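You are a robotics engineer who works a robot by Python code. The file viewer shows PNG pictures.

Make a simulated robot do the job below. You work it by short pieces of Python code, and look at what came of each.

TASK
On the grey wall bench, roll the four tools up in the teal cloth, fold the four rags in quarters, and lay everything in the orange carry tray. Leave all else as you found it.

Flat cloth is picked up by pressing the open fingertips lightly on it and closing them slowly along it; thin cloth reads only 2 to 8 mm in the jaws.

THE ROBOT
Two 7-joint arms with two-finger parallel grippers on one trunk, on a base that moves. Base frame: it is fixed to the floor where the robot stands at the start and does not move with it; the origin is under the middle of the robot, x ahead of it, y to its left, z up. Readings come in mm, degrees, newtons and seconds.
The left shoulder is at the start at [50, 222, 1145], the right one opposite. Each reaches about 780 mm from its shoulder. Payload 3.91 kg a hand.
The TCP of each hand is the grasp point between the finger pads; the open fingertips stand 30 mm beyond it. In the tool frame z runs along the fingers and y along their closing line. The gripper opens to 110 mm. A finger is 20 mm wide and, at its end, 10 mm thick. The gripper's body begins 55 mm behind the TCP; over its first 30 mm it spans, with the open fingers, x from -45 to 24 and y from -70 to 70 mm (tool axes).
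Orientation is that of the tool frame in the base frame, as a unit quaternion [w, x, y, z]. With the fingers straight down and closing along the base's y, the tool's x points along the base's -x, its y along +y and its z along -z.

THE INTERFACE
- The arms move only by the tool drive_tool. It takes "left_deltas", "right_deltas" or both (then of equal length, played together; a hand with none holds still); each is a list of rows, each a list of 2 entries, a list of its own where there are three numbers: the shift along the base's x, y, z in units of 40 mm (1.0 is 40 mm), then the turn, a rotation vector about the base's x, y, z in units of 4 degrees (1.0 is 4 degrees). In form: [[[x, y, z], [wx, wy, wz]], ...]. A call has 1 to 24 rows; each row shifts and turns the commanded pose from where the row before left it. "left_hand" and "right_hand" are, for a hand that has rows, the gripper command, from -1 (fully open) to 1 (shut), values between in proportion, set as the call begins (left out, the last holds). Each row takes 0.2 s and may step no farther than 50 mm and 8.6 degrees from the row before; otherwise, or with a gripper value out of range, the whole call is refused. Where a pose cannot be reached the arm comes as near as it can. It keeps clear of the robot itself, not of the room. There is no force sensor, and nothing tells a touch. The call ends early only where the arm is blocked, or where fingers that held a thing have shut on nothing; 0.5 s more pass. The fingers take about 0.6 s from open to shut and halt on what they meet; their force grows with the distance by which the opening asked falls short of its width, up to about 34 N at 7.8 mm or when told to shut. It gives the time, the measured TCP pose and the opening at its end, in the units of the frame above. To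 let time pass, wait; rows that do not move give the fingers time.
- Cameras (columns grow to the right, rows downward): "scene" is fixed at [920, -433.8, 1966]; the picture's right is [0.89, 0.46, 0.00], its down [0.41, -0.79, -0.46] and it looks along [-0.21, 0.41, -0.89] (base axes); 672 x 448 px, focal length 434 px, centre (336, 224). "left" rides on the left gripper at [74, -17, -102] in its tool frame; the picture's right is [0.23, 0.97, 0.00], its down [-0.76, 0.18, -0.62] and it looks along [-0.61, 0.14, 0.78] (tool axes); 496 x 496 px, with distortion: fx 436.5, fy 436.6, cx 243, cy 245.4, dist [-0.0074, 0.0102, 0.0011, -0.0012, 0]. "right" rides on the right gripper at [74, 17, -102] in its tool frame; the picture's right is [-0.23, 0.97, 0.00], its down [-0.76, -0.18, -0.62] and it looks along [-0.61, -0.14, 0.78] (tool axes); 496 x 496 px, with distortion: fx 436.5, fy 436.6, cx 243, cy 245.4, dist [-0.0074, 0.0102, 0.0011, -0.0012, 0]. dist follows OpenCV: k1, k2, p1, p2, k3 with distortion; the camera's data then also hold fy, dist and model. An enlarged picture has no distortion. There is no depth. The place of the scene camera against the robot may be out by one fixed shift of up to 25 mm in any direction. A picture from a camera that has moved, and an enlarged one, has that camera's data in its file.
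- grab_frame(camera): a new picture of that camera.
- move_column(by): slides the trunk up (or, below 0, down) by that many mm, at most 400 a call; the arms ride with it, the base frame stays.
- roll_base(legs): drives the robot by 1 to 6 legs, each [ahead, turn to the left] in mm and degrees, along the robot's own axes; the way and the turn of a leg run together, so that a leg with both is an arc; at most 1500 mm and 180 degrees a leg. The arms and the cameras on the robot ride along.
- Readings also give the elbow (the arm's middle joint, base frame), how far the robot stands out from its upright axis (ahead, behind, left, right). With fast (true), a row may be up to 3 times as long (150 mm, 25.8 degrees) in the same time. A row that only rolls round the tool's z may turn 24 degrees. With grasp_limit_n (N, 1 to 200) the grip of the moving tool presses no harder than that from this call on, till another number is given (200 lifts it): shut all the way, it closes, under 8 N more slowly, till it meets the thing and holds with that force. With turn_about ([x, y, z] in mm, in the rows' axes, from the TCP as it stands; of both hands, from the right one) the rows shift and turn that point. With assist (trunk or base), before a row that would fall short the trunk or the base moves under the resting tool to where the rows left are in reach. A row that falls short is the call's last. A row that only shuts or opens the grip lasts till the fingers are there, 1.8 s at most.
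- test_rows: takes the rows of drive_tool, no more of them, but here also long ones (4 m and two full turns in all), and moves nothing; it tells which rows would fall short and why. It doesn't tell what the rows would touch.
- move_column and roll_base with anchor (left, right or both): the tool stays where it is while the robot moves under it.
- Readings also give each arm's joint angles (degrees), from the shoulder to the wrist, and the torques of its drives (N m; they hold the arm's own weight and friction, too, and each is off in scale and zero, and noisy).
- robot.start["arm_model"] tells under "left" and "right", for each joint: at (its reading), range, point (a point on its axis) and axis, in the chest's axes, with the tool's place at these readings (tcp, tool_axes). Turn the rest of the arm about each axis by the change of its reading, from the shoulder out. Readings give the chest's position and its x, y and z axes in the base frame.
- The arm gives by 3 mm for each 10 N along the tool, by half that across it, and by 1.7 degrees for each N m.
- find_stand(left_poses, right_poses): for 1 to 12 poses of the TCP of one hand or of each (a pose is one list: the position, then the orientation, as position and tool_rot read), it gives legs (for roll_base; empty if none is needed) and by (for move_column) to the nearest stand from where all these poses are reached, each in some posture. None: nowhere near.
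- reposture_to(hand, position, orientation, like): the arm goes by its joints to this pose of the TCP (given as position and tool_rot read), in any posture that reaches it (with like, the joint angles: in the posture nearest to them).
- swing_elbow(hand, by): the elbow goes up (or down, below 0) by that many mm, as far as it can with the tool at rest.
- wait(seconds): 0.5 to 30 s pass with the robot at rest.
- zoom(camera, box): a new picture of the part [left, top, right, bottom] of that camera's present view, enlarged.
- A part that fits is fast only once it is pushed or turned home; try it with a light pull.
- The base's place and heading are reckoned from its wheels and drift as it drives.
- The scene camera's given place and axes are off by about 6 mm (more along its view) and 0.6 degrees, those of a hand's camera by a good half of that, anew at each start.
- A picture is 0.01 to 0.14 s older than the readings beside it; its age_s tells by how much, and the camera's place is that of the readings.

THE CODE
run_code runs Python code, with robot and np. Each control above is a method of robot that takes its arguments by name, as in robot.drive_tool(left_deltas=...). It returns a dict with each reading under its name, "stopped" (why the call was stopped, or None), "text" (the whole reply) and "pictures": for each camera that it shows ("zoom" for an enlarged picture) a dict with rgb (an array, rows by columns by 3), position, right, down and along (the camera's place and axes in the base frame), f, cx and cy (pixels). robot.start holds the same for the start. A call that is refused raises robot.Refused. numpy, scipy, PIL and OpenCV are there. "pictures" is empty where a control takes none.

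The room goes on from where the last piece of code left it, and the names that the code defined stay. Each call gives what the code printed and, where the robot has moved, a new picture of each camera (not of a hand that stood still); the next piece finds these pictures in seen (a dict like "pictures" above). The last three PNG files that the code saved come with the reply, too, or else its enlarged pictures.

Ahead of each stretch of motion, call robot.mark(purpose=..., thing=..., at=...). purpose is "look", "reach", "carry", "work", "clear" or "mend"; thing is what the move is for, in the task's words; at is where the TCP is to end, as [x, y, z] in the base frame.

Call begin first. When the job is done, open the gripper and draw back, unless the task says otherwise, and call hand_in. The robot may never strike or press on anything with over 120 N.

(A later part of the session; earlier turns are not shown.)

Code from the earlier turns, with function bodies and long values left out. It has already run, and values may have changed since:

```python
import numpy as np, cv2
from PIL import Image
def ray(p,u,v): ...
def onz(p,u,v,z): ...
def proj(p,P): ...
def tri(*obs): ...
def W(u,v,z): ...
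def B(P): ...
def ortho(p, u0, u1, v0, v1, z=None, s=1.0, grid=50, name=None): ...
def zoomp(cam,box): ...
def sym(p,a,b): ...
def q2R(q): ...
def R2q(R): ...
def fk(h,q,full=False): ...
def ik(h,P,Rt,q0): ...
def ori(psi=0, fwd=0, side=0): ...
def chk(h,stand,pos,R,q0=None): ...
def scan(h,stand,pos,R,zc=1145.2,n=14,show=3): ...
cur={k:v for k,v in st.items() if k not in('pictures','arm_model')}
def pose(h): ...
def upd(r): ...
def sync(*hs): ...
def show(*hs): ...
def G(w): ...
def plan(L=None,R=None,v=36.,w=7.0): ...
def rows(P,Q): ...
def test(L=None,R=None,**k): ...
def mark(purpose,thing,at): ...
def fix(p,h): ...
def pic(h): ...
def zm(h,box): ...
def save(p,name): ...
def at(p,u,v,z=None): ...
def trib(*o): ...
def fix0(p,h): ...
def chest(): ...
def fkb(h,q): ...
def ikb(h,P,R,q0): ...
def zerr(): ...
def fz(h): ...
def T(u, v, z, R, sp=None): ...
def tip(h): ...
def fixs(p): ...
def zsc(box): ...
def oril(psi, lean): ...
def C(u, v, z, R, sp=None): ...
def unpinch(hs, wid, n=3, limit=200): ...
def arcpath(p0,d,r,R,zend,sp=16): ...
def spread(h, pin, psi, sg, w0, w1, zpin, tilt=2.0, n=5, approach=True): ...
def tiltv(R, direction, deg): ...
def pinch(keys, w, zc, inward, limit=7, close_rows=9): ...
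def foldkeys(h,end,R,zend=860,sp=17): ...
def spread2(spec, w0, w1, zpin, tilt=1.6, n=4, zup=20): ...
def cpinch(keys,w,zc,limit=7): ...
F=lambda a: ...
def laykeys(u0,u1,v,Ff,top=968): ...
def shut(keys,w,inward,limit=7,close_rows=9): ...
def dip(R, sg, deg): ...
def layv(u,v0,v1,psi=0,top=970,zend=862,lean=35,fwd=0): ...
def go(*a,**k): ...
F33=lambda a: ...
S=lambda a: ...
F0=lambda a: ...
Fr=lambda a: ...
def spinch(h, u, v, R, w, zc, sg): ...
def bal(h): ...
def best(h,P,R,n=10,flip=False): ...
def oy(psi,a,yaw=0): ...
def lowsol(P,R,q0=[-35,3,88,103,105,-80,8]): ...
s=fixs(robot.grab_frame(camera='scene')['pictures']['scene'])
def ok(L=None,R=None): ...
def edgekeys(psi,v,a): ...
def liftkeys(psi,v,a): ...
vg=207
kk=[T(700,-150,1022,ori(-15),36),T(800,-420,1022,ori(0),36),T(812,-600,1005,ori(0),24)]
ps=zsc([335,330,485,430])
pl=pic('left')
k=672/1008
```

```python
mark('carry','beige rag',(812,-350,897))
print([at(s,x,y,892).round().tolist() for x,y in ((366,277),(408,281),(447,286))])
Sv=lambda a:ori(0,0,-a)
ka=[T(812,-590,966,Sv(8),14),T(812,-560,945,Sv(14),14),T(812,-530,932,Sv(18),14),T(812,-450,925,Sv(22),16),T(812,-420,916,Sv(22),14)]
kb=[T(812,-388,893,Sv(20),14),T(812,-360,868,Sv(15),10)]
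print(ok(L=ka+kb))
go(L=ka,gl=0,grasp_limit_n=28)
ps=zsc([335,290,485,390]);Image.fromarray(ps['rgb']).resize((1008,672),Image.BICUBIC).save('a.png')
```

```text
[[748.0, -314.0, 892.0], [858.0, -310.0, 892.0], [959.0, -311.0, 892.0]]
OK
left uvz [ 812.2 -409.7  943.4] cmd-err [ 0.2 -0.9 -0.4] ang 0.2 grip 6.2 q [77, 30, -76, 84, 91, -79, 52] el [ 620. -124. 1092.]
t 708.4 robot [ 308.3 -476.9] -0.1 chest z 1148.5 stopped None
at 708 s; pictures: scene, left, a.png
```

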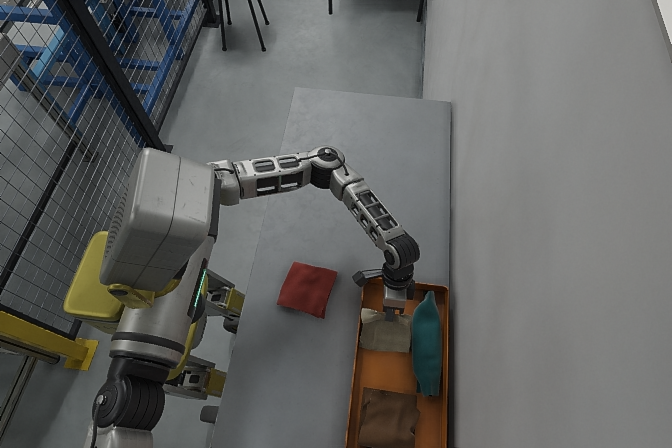

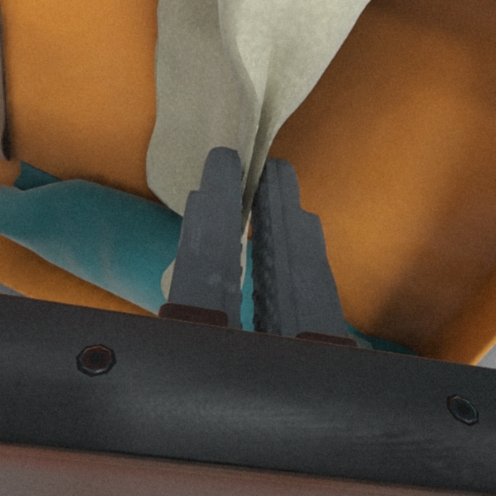

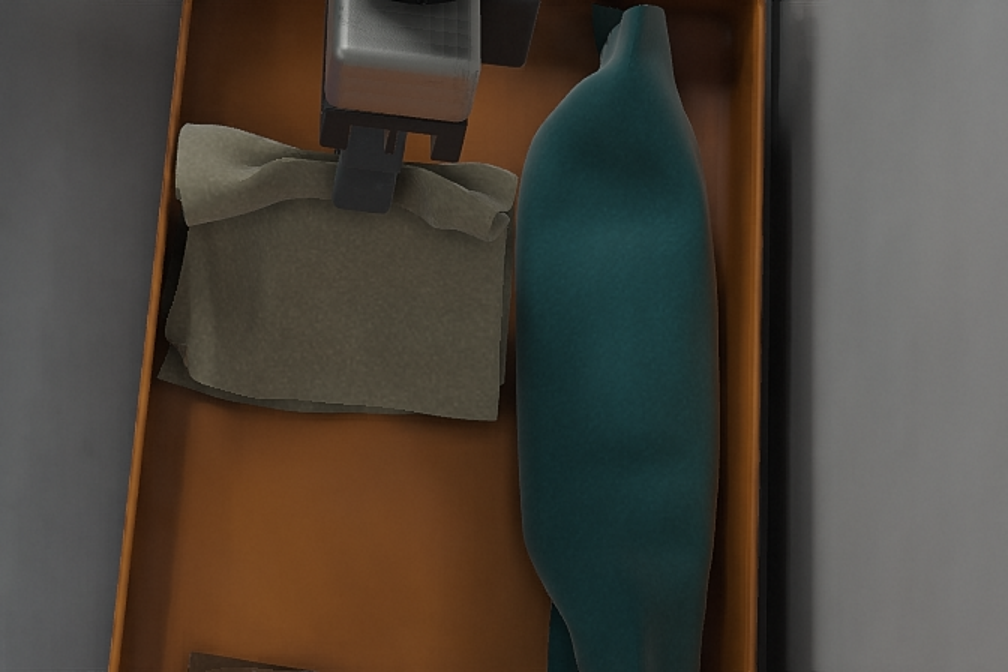

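```python
go(L=[T(815,-386,893,Sv(20),14),T(815,-355,868,Sv(16),10)],gl=0,grasp_limit_n=28)
print(tip('left'))
ps=zsc([335,270,485,370]);Image.fromarray(ps['rgb']).resize((1008,672),Image.BICUBIC).save('a.png')
```

```text
left uvz [ 815.1 -347.5  897.9] cmd-err [ 0.1 -0.8  1.1] ang 0.3 grip 6.5 q [75, 36, -80, 84, 89, -78, 46] el [ 604.  -97. 1085.]
t 710.2 robot [ 308.3 -476.9] -0.1 chest z 1147.9 stopped None
[ 815.2 -355.9  869.1]
at 710 s; pictures: scene, left, a.png
```

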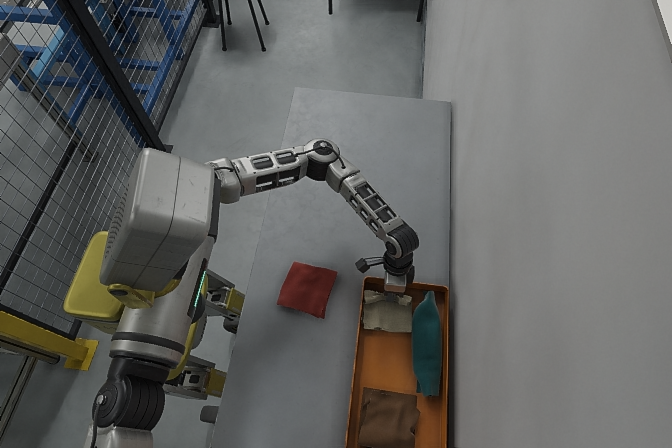

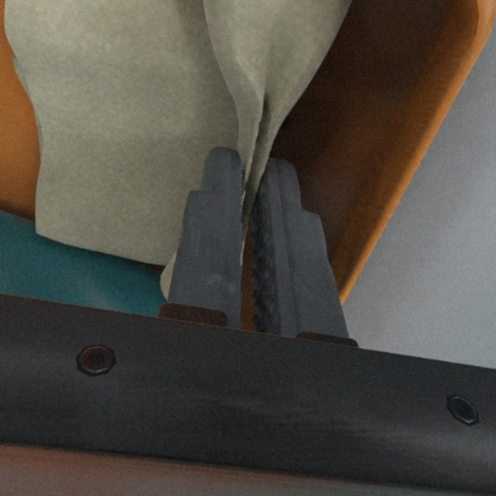

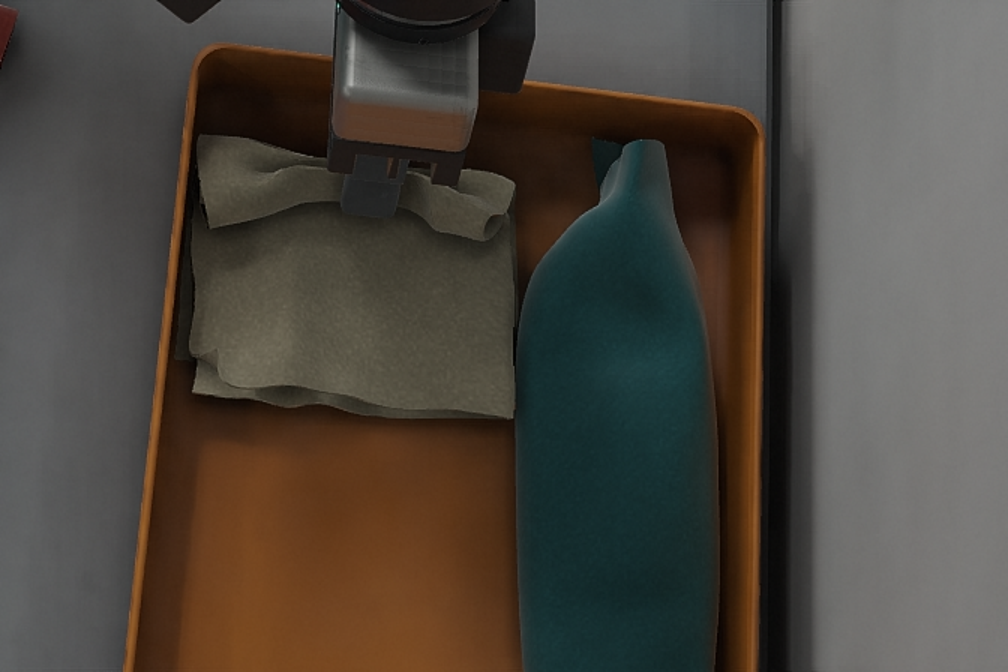

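```python
mark('clear','beige rag',(800,-335,960))
go(L=[T(815,-355,872,Sv(16),4),T(815,-354,875,Sv(16),3)],gl=25,grasp_limit_n=200,quiet=True)
print(cur['left_grip_width'],tip('left'))
go(L=[T(815,-346,905,Sv(16),12),T(812,-340,930,Sv(14),18)],gl=25,quiet=True)
ps=zsc([335,270,485,370]);Image.fromarray(ps['rgb']).resize((1008,672),Image.BICUBIC).save('a.png')
```

```text
25.4 [ 815.1 -355.6  874.9]
at 713 s; pictures: scene, left, a.png
```

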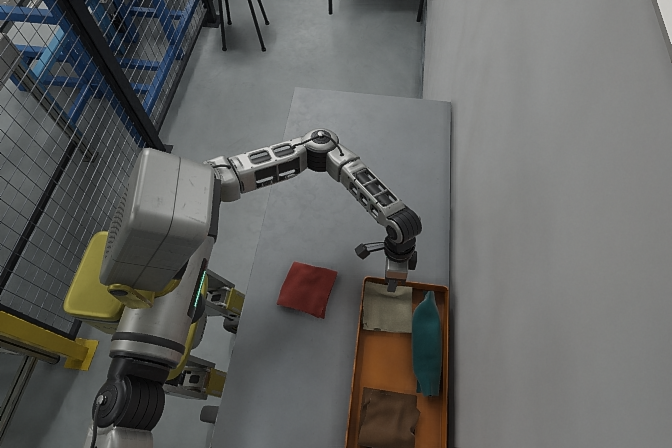

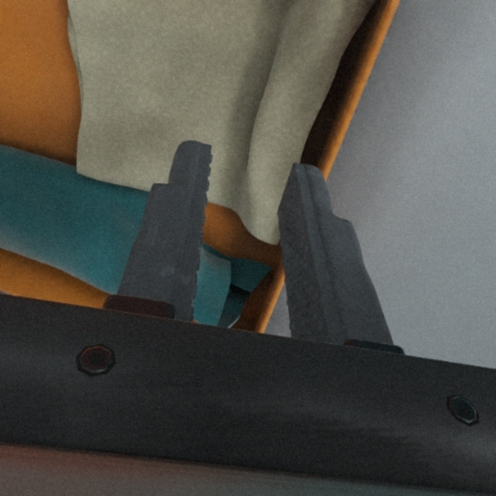

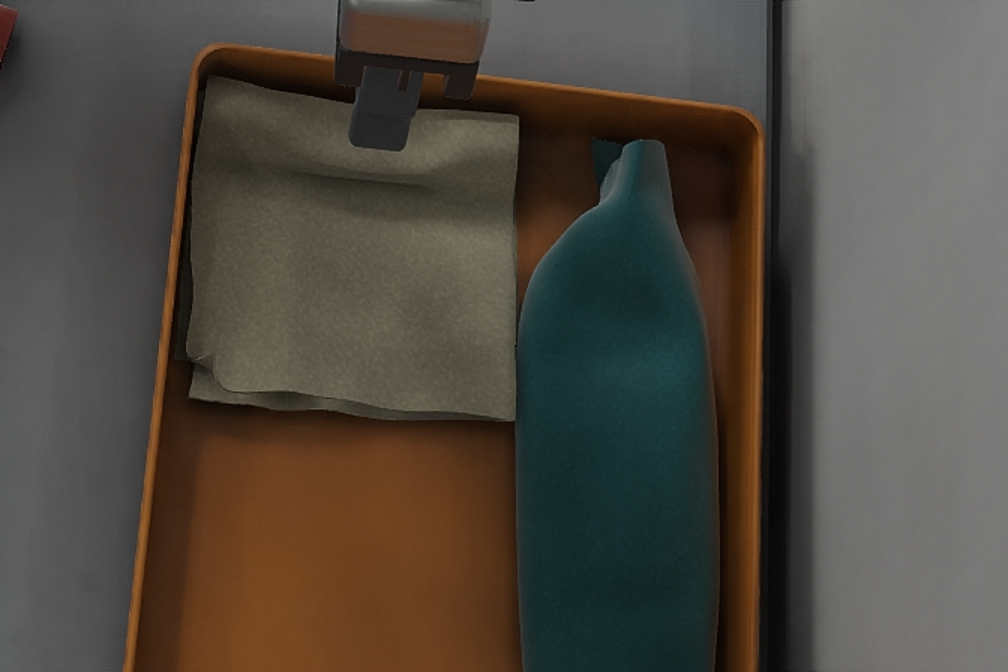

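```python
ortho(ps,720,980,-520,-290,z=860,s=3,name='b.png')
pr_=zsc([255,245,375,325]);ortho(pr_,470,720,-470,-230,z=855,s=3,name='a.png');
```

```text
at 713 s; pictures: b.png, a.png
```

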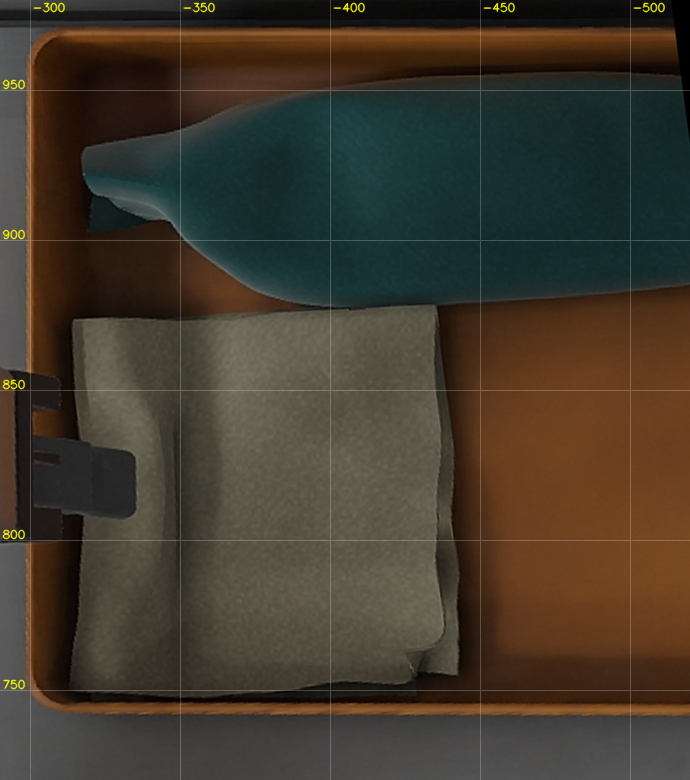

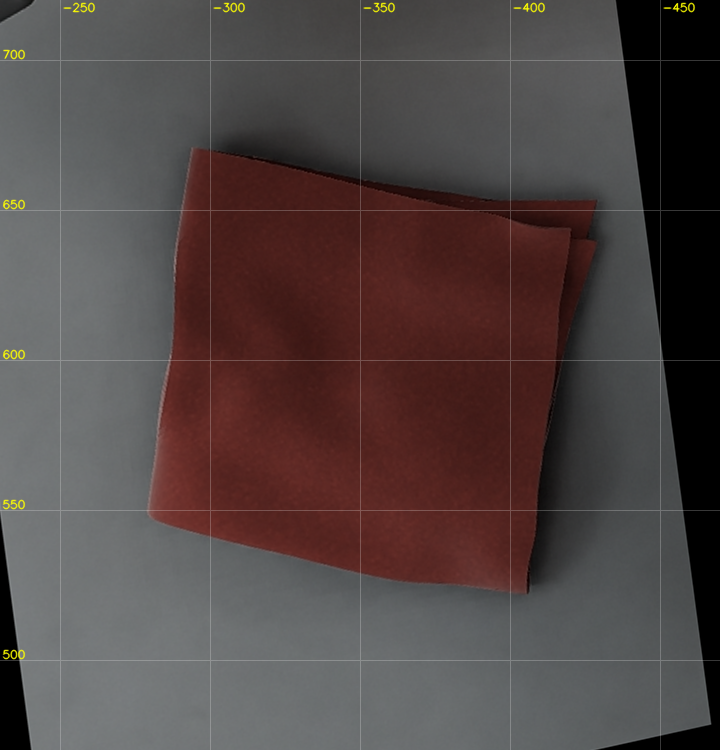

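```python
def arcslide(ve,z=852,ue=487):
    r=600-ue;ks=[]
    for th in (0,22.5,45,67.5,90):
        t=np.radians(th);ks.append(T(ue+r*np.cos(t),ve-r+r*np.sin(t),z,ori(th),14 if th else 20))
    return ks
for ve,a in ((180,55),(200,55),(200,60),(220,60),(220,65)):
    print(ve,a,ok(L=[T(700,-350,930,ori(-4),40),T(600,-362,880,ori(-7),40)]+[(P,R,40) for P,R,_ in arcslide(ve)]+edgekeys(90,ve,a)+liftkeys(90,ve,a)[:2]))
mark('reach','red rag',(600,-362,882))
go(L=[T(760,-345,935,ori(-2,0,-9),26),T(630,-358,905,ori(-7),30),T(600,-362,868,ori(-7),16),T(600,-362,852,ori(-7),5)],gl=56,grasp_limit_n=200)
print(bal('left'),tip('left'))
p=pic('left');ortho(p,470,720,-470,-230,z=855,s=3,name='c.png');
```

```text
180 55 OK
200 55 OK
200 60 OK
220 60 OK
220 65 OK
left uvz [ 599.5 -363.3  884. ] cmd-err [-0.5 -1.3  2. ] ang 0.2 grip 56.4 q [74, 41, -91, 132, 73, -90, 84] el [ 587.  -74. 1081.]
t 715.5 robot [ 308.3 -476.9] -0.1 chest z 1147.0 stopped None
(-0.03, 2.0, 854.0) [ 599.6 -363.3  854. ]
at 716 s; pictures: scene, left, c.png
```

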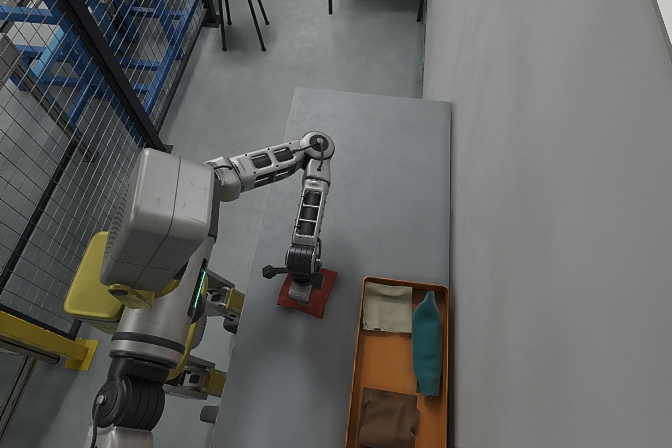

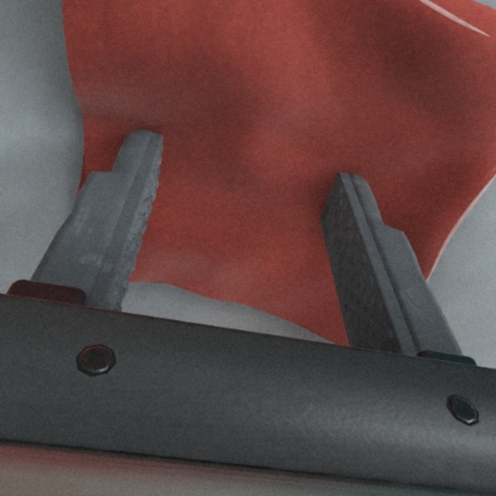

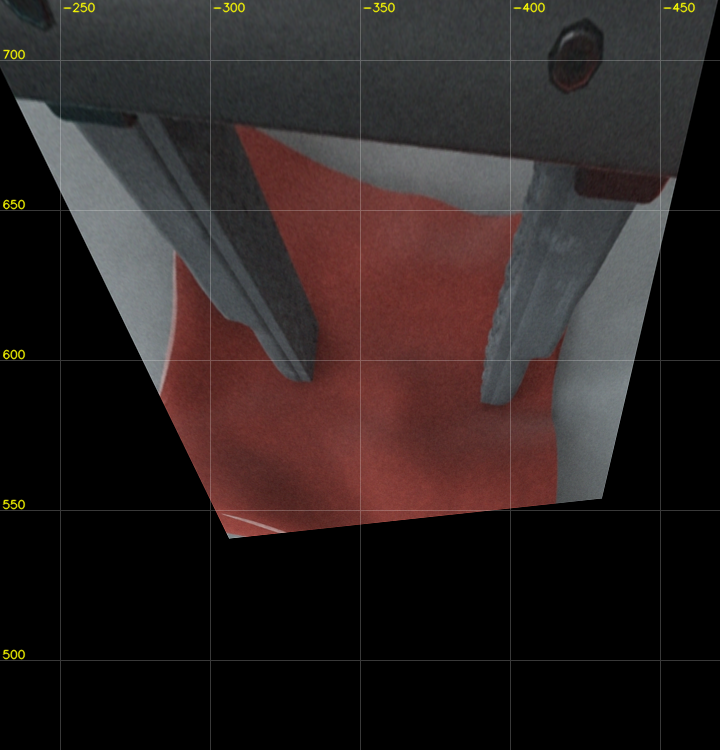

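```python
mark('carry','red rag',(487,210,882))
go(L=[T(600.5,-354,851.4,ori(-7),6),T(604,-230,851.4,ori(-4),16)],gl=56,quiet=True)
print(bal('left'),tip('left'))
pr_=zsc([255,200,375,280]);ortho(pr_,470,720,-340,-100,z=855,s=3,name='a.png');
```

```text
(-0.62, 2.4, 853.8) [ 603.7 -233.4  853.8]
at 718 s; pictures: scene, left, a.png
```

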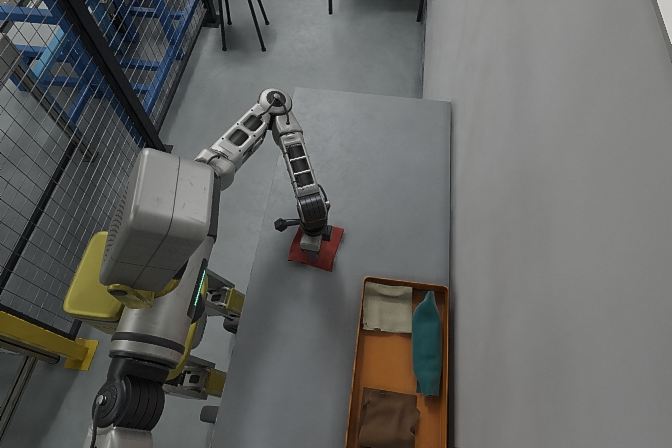

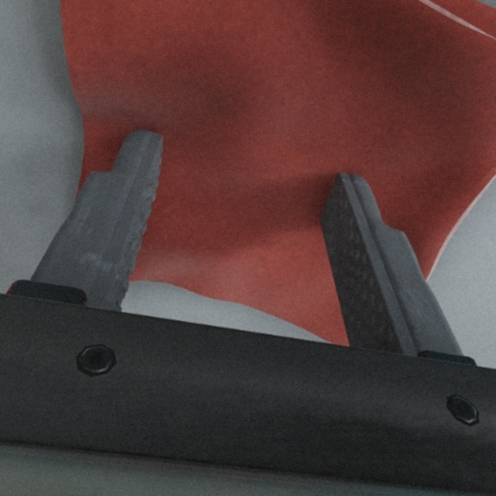

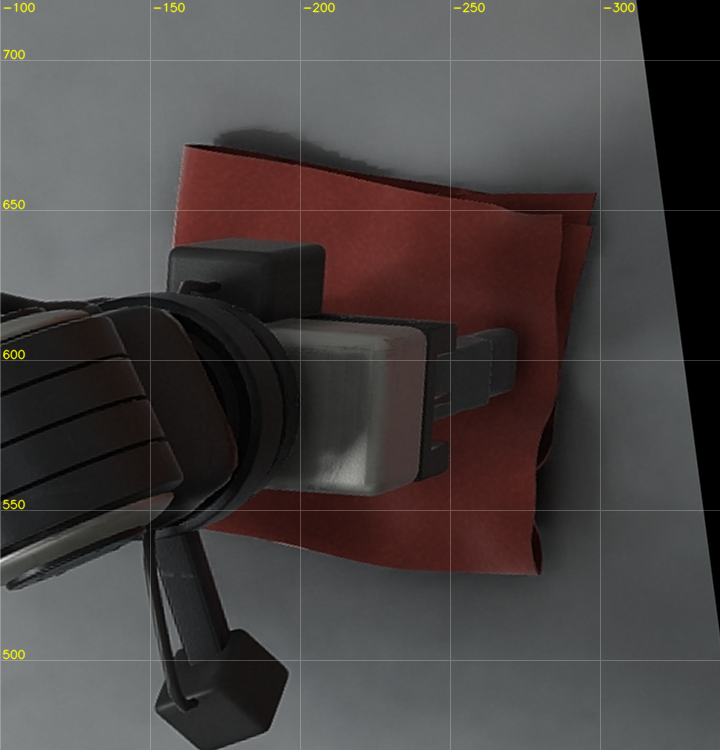

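```python
ve=215;a=60
ks=arcslide(ve,851.4,489)
print(ok(L=ks+[T(489,ve,880,ori(90),20)]+edgekeys(90,ve,a)+liftkeys(90,ve,a)[:2]))
go(L=ks,gl=56,w=6)
print(bal('left'),tip('left'))
p=pic('left');ortho(p,360,600,100,320,z=853,s=3,name='c.png');
ps=zsc([240,80,360,160]);ortho(ps,360,600,100,320,z=853,s=3,name='a.png');
```

```text
OK
left uvz [489.9 213.4 884. ] cmd-err [ 0.9 -1.6  2.6] ang 0.5 grip 56.4 q [71, 109, -96, 74, 103, -69, 53] el [ 286.   33. 1171.]
t 725.5 robot [ 308.3 -476.9] -0.1 chest z 1147.6 stopped None
(-0.44, 2.6, 854.0) [490.2 213.5 854. ]
at 725 s; pictures: scene, left, c.png, a.png
```

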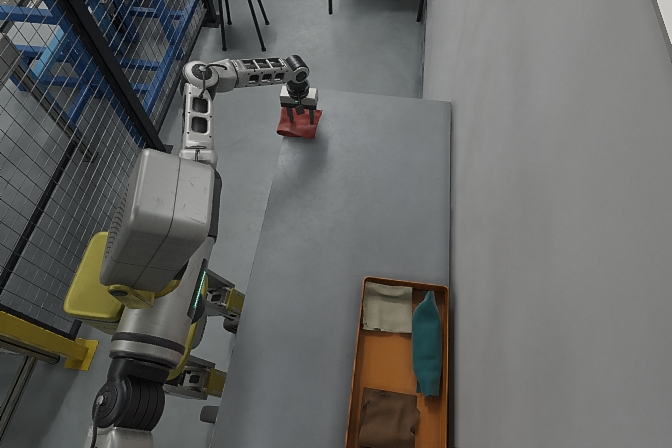

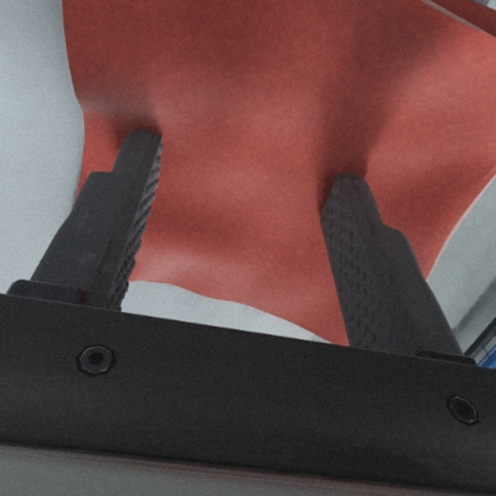

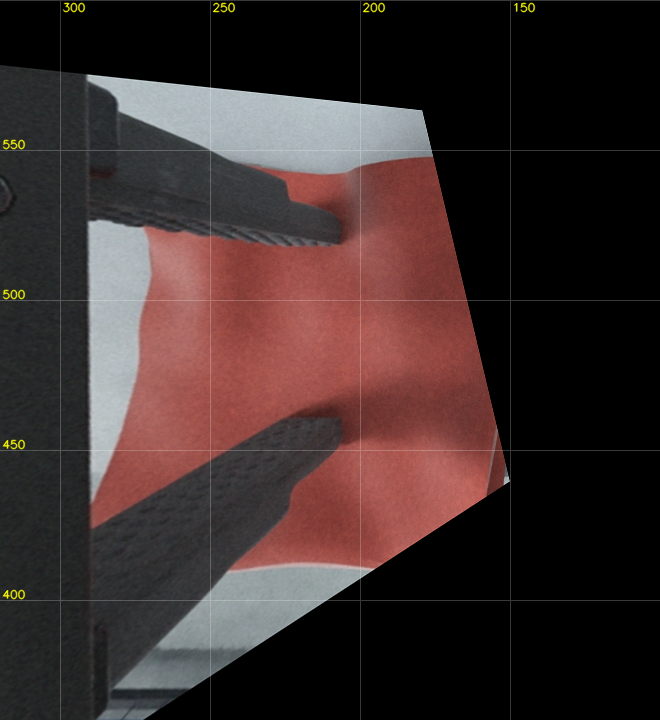

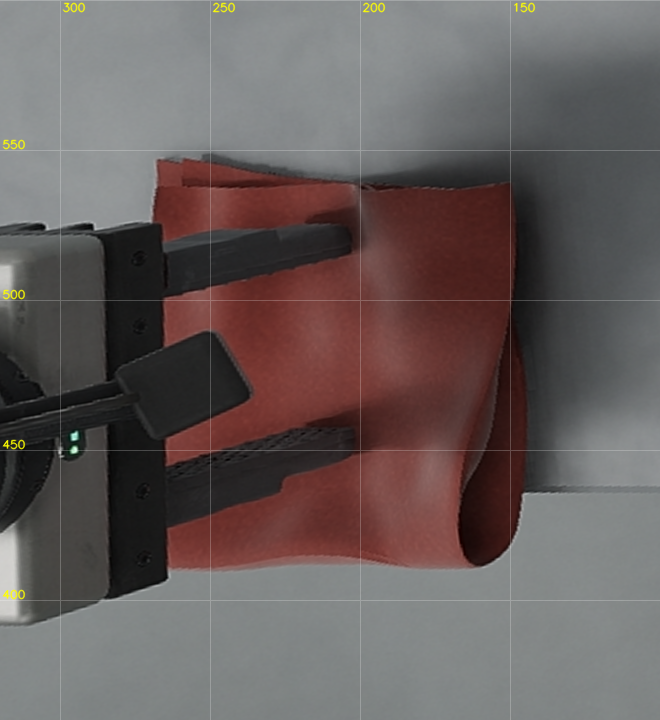

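```python
vg=212;Rg=ori(90,a)
k1=[T(484,215,851.4,ori(90),5),T(484,215,853.5,ori(90),3),T(484,215,878,ori(90),12)]
k2=[T(468,214,910,ori(90,10),20),T(420,vg,908,ori(90,42),24),T(400,vg,873,Rg,18),T(431,vg,853,Rg,10)]
k3=[T(434,vg,846.5,Rg,9),T(431,vg,855,Rg,5)]
print(ok(L=k1+k2+k3+liftkeys(90,vg,a)))
go(L=k1[:1],gl=56,quiet=True)
mark('reach','red rag',(405,212,868))
go(L=k1[1:],gl=56,quiet=True)
go(L=k2,gl=74)
print(tip('left'))
p=pic('left');ortho(p,360,600,100,320,z=853,s=3,name='c.png');
ps=zsc([240,80,360,160]);ortho(ps,360,600,100,320,z=853,s=3,name='a.png');
```

```text
OK
left uvz [404.7 209.8 867.9] cmd-err [-0.3 -2.2 -0.1] ang 0.2 grip 74.4 q [122, 144, -110, 66, 128, -69, 0] el [ 168.  -64. 1020.]
t 730.3 robot [ 308.3 -476.9] -0.1 chest z 1147.4 stopped None
[430.7 209.9 853. ]
at 730 s; pictures: scene, left, c.png, a.png
```

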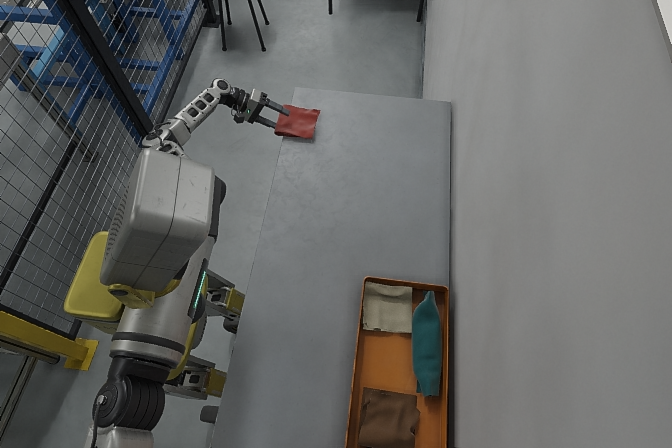

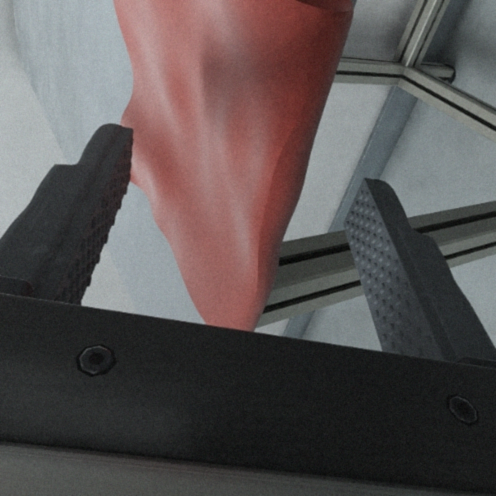

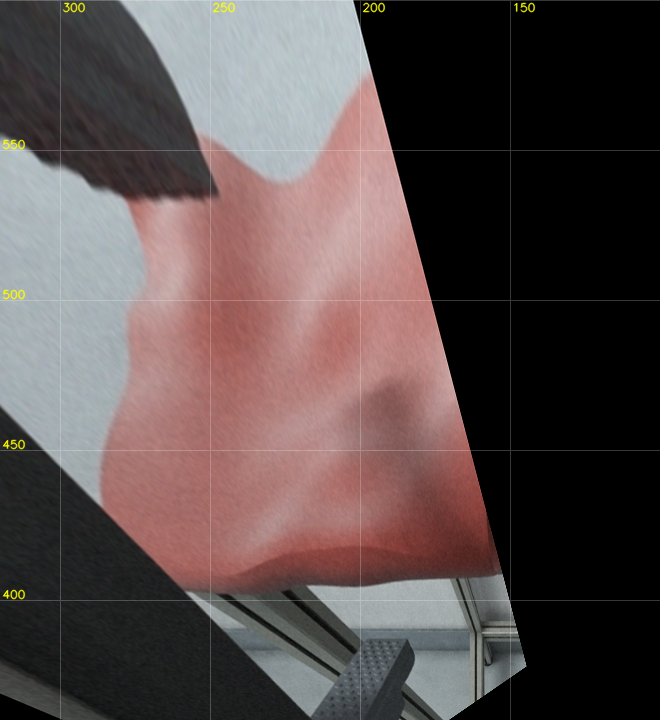

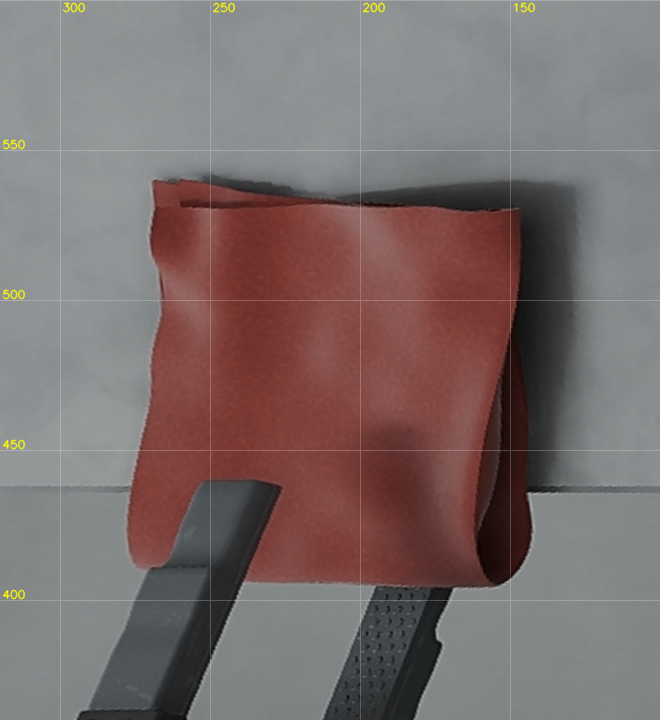

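```python
go(L=[T(433,vg,852,Rg,3)],gl=24,quiet=True);print(tip('left'),cur['left_grip_width'])
go(L=[T(431.5,vg,855,Rg,3)],gl=0,grasp_limit_n=20,quiet=True);print(tip('left'),cur['left_grip_width'])
ps=zsc([240,80,360,160]);ortho(ps,360,600,100,320,z=853,s=3,name='a.png');
```

```text
[432.7 210.2 851.6] 23.8
[430.8 210.  855.2] 3.6
at 732 s; pictures: scene, left, a.png
```

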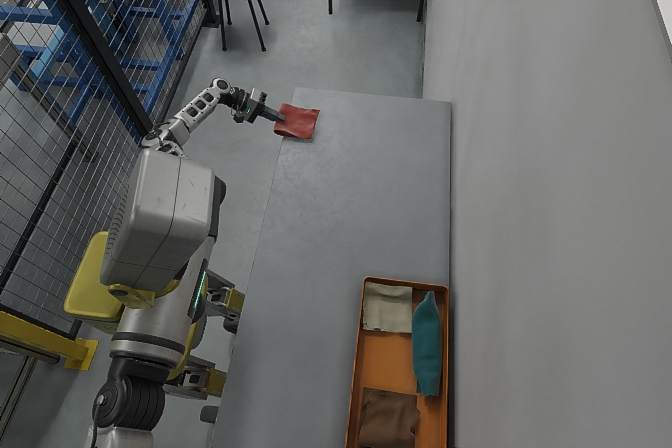

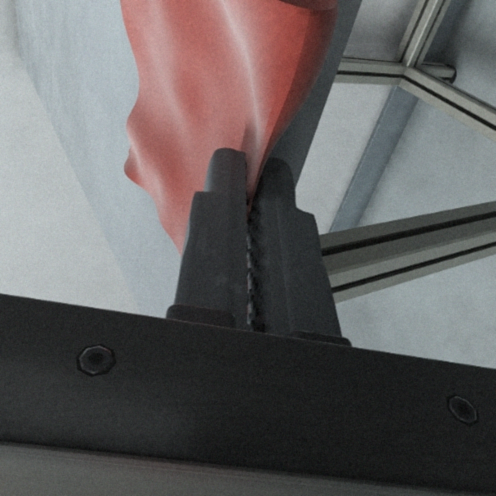

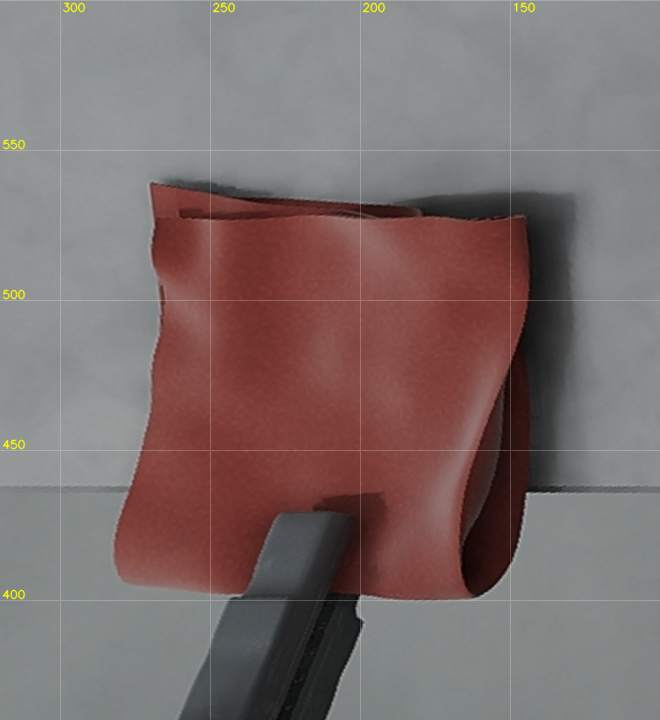

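```python
mark('carry','red rag',(812,-470,895))
go(L=[T(434,vg,875,ori(90,55),10),T(452,vg-5,925,ori(90,38),16),T(505,vg-25,995,ori(82,9),20),T(560,120,1015,ori(62,0),24)],gl=0,grasp_limit_n=28,w=5)
print(cur['left_grip_width'])
ps=zsc([250,70,400,170]);Image.fromarray(ps['rgb']).save('a.png')
```

```text
left uvz [ 559.3  118.6 1044.4] cmd-err [-0.7 -1.4 -0.6] ang 0.2 grip 3.4 q [63, 110, -57, 93, 100, -97, 48] el [ 286.   30. 1197.]
t 735.8 robot [ 308.3 -476.9] -0.1 chest z 1147.4 stopped None
3.4
at 736 s; pictures: scene, left, a.png
```

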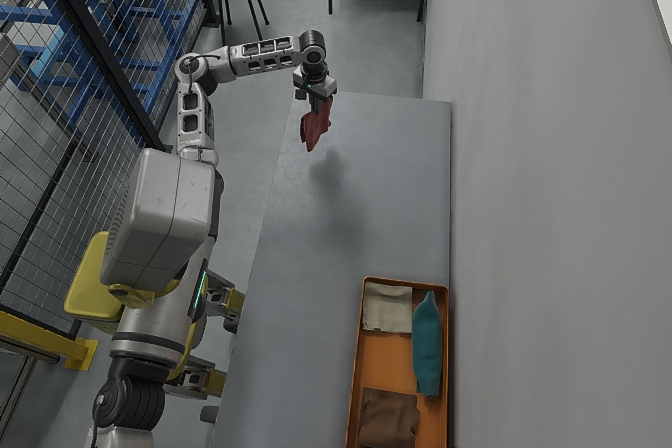

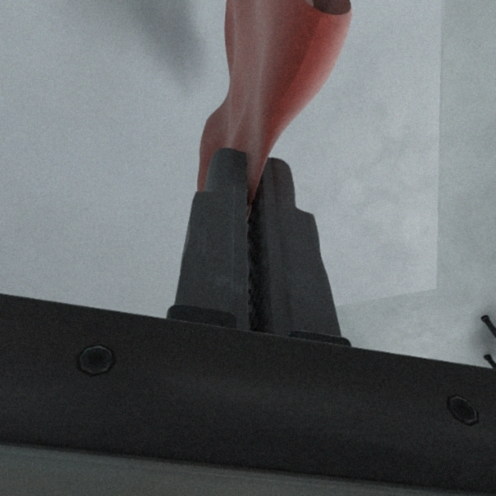

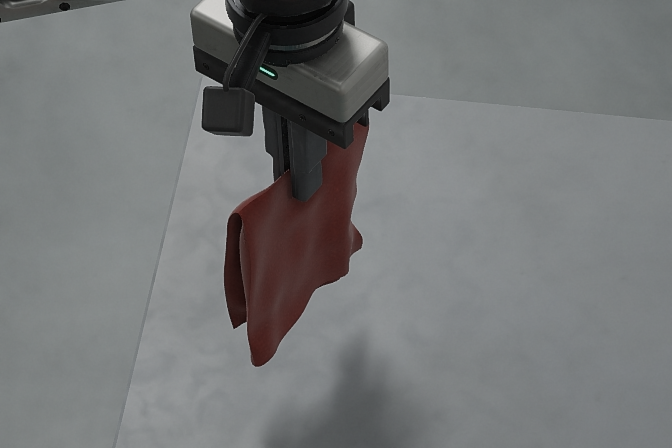

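```python
kk=[T(700,-150,1022,ori(15),36),T(800,-420,1018,ori(0),36),T(812,-605,995,ori(0,0,-4),24)]
print(ok(L=kk+layv(812,-620,-470,zend=866)))
go(L=kk,gl=0,grasp_limit_n=28,w=6)
print(cur['left_grip_width'])
ps=zsc([335,330,485,430]);Image.fromarray(ps['rgb']).resize((1008,672),Image.BICUBIC).save('a.png')
pl=pic('left')
```

```text
OK
left uvz [ 811.2 -605.3 1024.8] cmd-err [-0.8 -2.3 -0.1] ang 0.4 grip 3.4 q [94, -18, -80, 38, 88, -95, 56] el [ 634. -367. 1173.]
t 744.3 robot [ 308.3 -476.9] -0.1 chest z 1148.9 stopped None
3.4
at 746 s; pictures: scene, left, a.png
```

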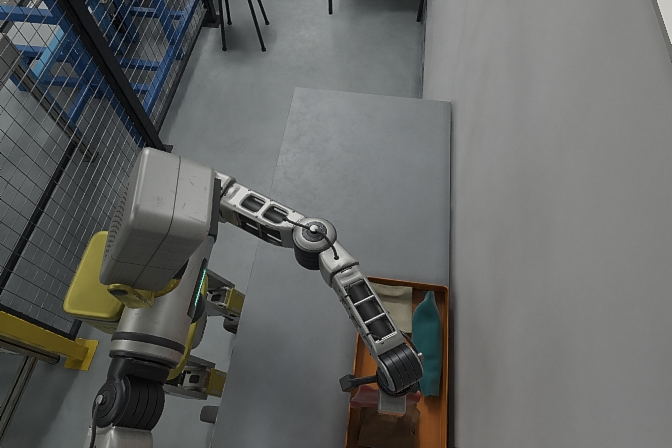

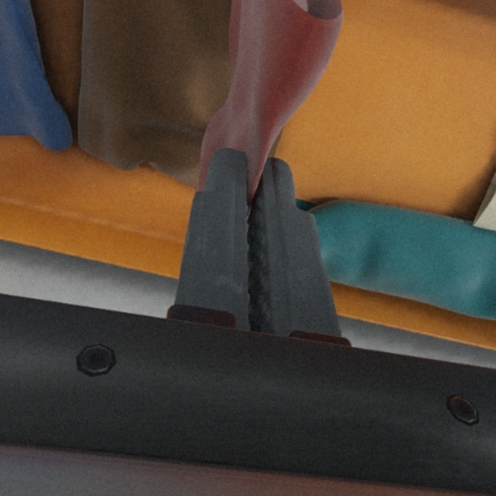

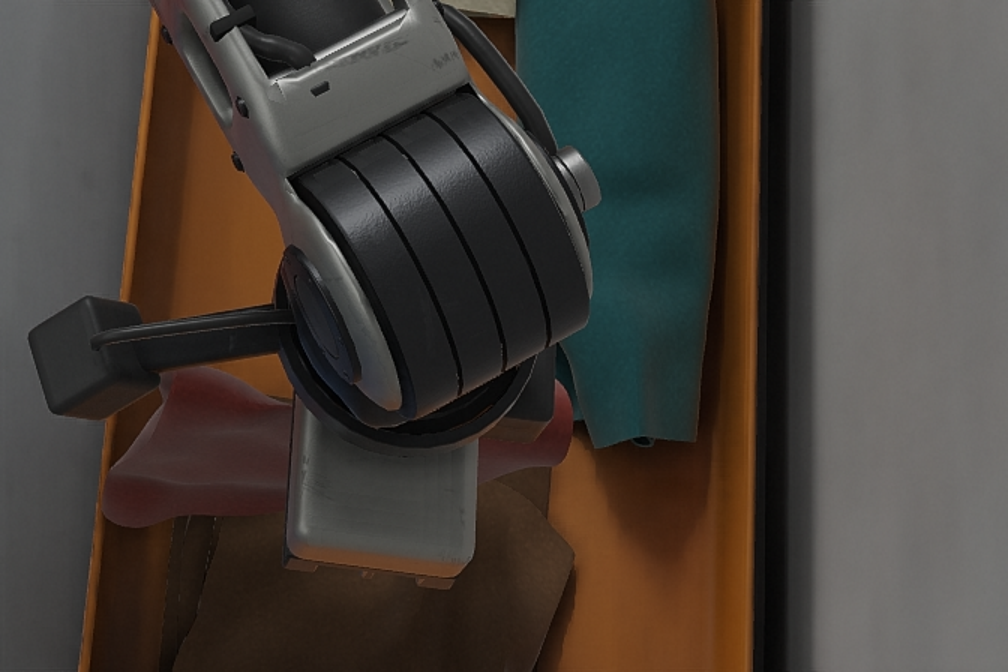

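```python
ka=[T(820,-632,980,Sv(12),16),T(821,-628,964,Sv(14),12),T(821,-598,950,Sv(16),14),T(820,-545,937,Sv(20),14),T(819,-517,917,Sv(27),14)]
kb=[T(817,-494,890,Sv(33),14),T(816,-473,868,Sv(35),10)]
print(ok(L=ka+kb))
go(L=ka,gl=0,grasp_limit_n=28)
ps=zsc([335,310,485,410]);Image.fromarray(ps['rgb']).resize((1008,672),Image.BICUBIC).save('a.png')
ortho(ps,720,980,-640,-400,z=857,s=3,name='b.png');
```

```text
OK
left uvz [ 818.1 -504.4  943.8] cmd-err [-0.9 -1.1  0.1] ang 0.2 grip 3.4 q [76, 16, -75, 75, 89, -75, 55] el [ 643. -190. 1083.]
t 749.7 robot [ 308.3 -476.9] -0.1 chest z 1146.8 stopped None
at 750 s; pictures: scene, left, a.png, b.png
```

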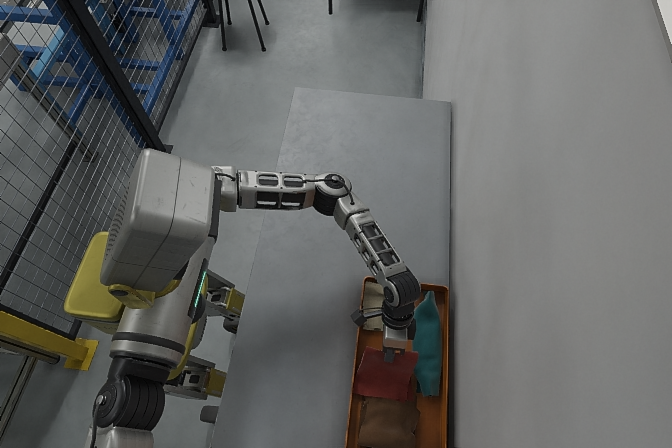

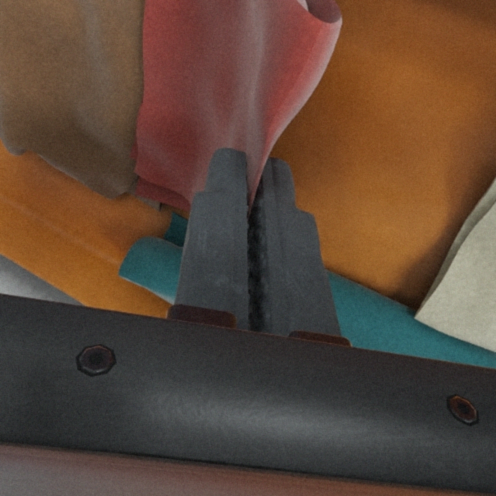

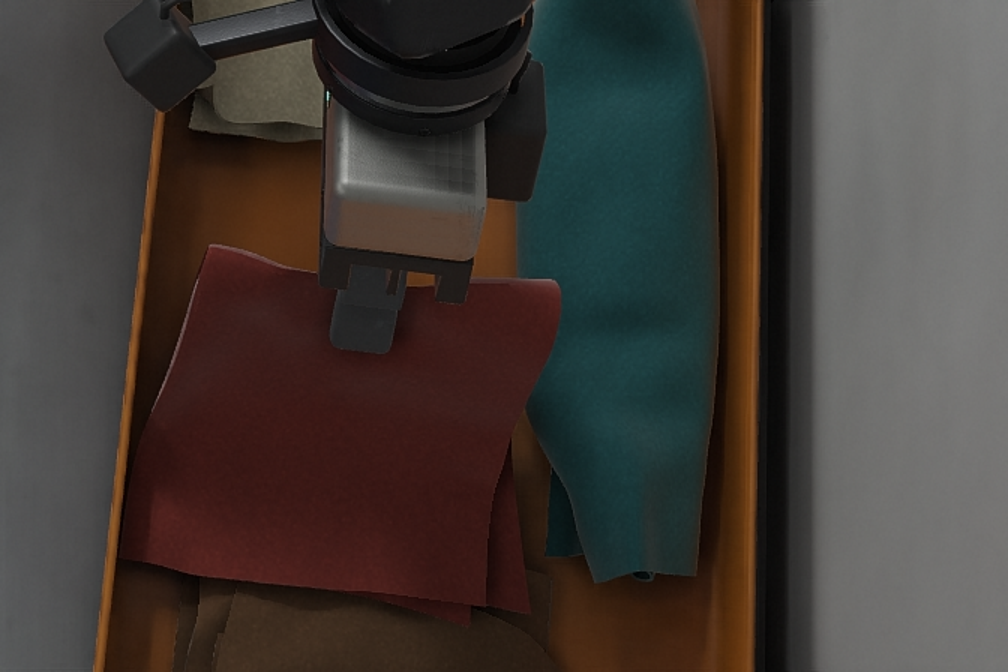

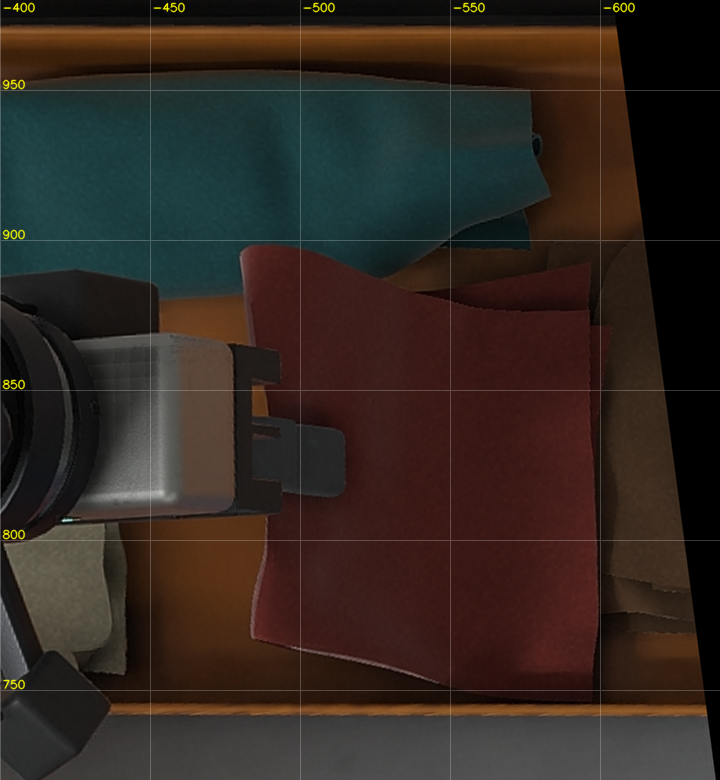

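```python
go(L=[T(816,-494,890,Sv(33),14),T(813,-473,868,Sv(35),10)],gl=0,grasp_limit_n=28)
print(tip('left'))
ps=zsc([335,310,485,410]);ortho(ps,720,980,-640,-400,z=857,s=3,name='b.png');
```

```text
left uvz [ 812.5 -457.7  892.3] cmd-err [-0.5 -1.9 -0.3] ang 0.1 grip 3.4 q [67, 27, -73, 80, 92, -66, 46] el [ 613. -139. 1045.]
t 751.5 robot [ 308.3 -476.9] -0.1 chest z 1147.7 stopped None
[ 812.5 -474.9  867.7]
at 752 s; pictures: scene, left, b.png
```

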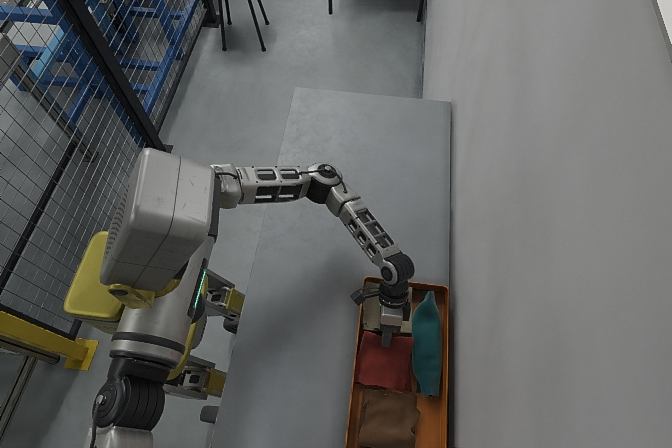

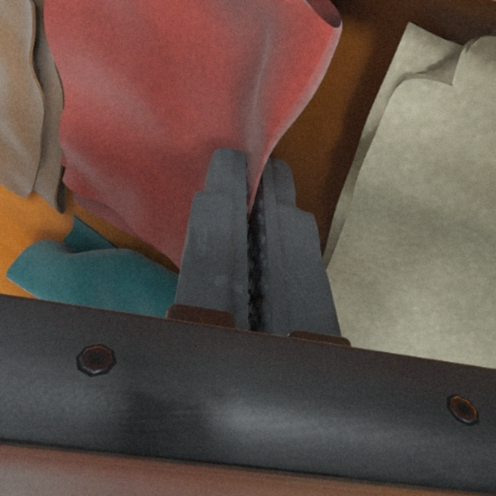

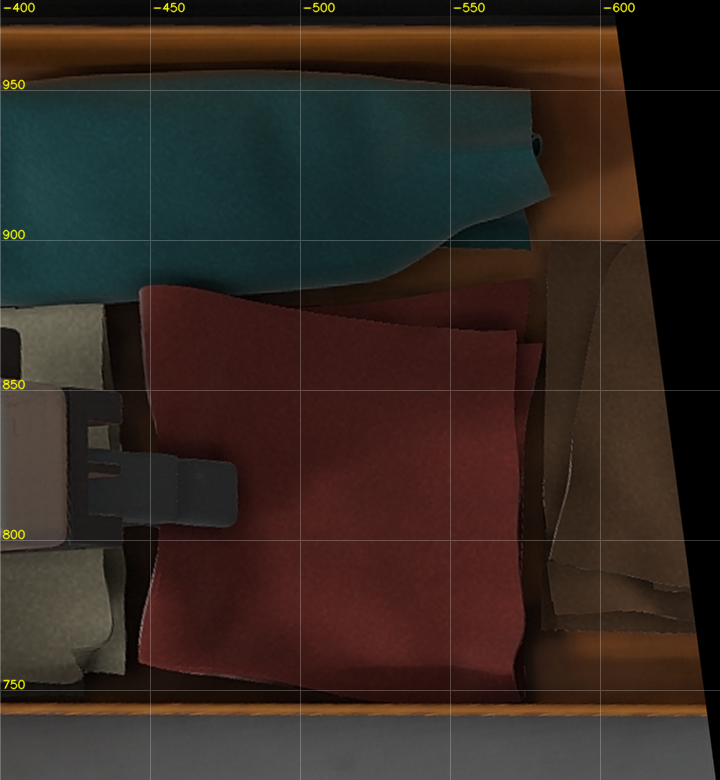

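```python
mark('clear','red rag',(640,-150,1030))
go(L=[T(813,-472,876,Sv(35),5)],gl=0,quiet=True)
go(L=[T(813,-470,877,Sv(35),2)],gl=28,grasp_limit_n=200,quiet=True)
print(cur['left_grip_width'],tip('left'))
go(L=[T(813,-448,890,Sv(35),10),T(810,-420,935,Sv(30),18)],gl=28,quiet=True)
ps=zsc([335,310,485,410]);ortho(ps,720,980,-640,-400,z=857,s=3,name='b.png');
```

```text
28.3 [ 812.2 -471.2  876.9]
at 755 s; pictures: scene, left, b.png
```

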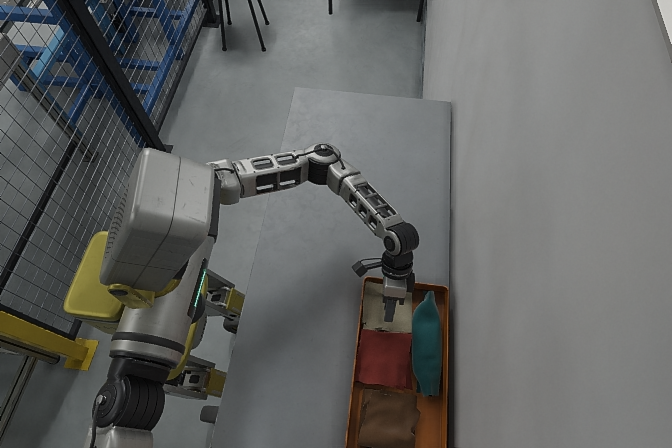

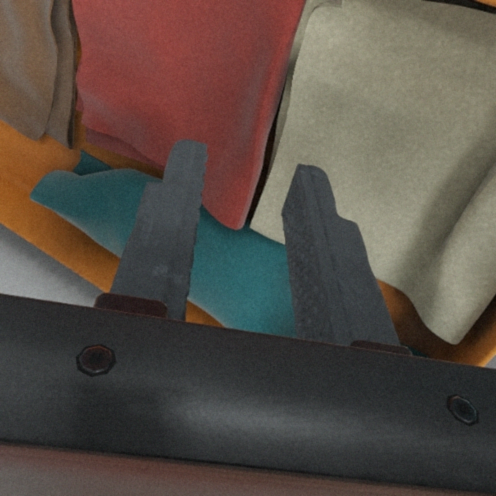

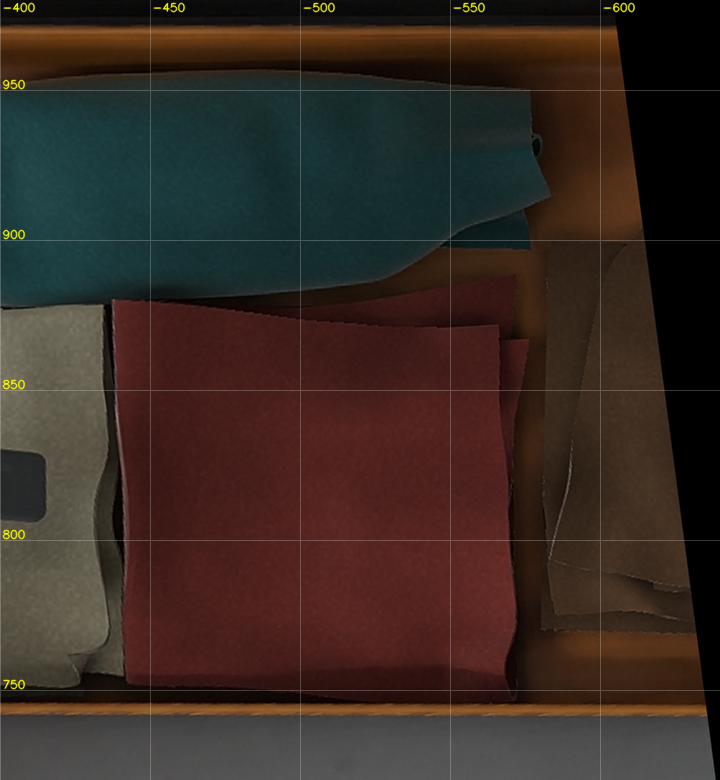

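```python
go(L=[T(770,-370,990,Sv(22),26),T(630,-200,1030,ori(0),36)],gl=86)
ps=zsc([320,265,475,448]);
Image.fromarray(np.clip(ps['rgb']*1.5,0,255).astype(np.uint8)).resize((ps['rgb'].shape[1]*2,ps['rgb'].shape[0]*2),Image.BICUBIC).save('a.png')
pr=pic('right');Image.fromarray(pr['rgb']).resize((992,992),Image.BICUBIC).save('b.png')
```

```text
left uvz [ 629.7 -201.3 1060.4] cmd-err [-0.3 -1.3  0.4] ang 0.2 grip 85.9 q [88, 71, -65, 128, 104, -109, 59] el [ 473.   21. 1153.]
t 757.4 robot [ 308.3 -476.9] -0.1 chest z 1148.1 stopped None
at 757 s; pictures: scene, left, a.png, b.png
```

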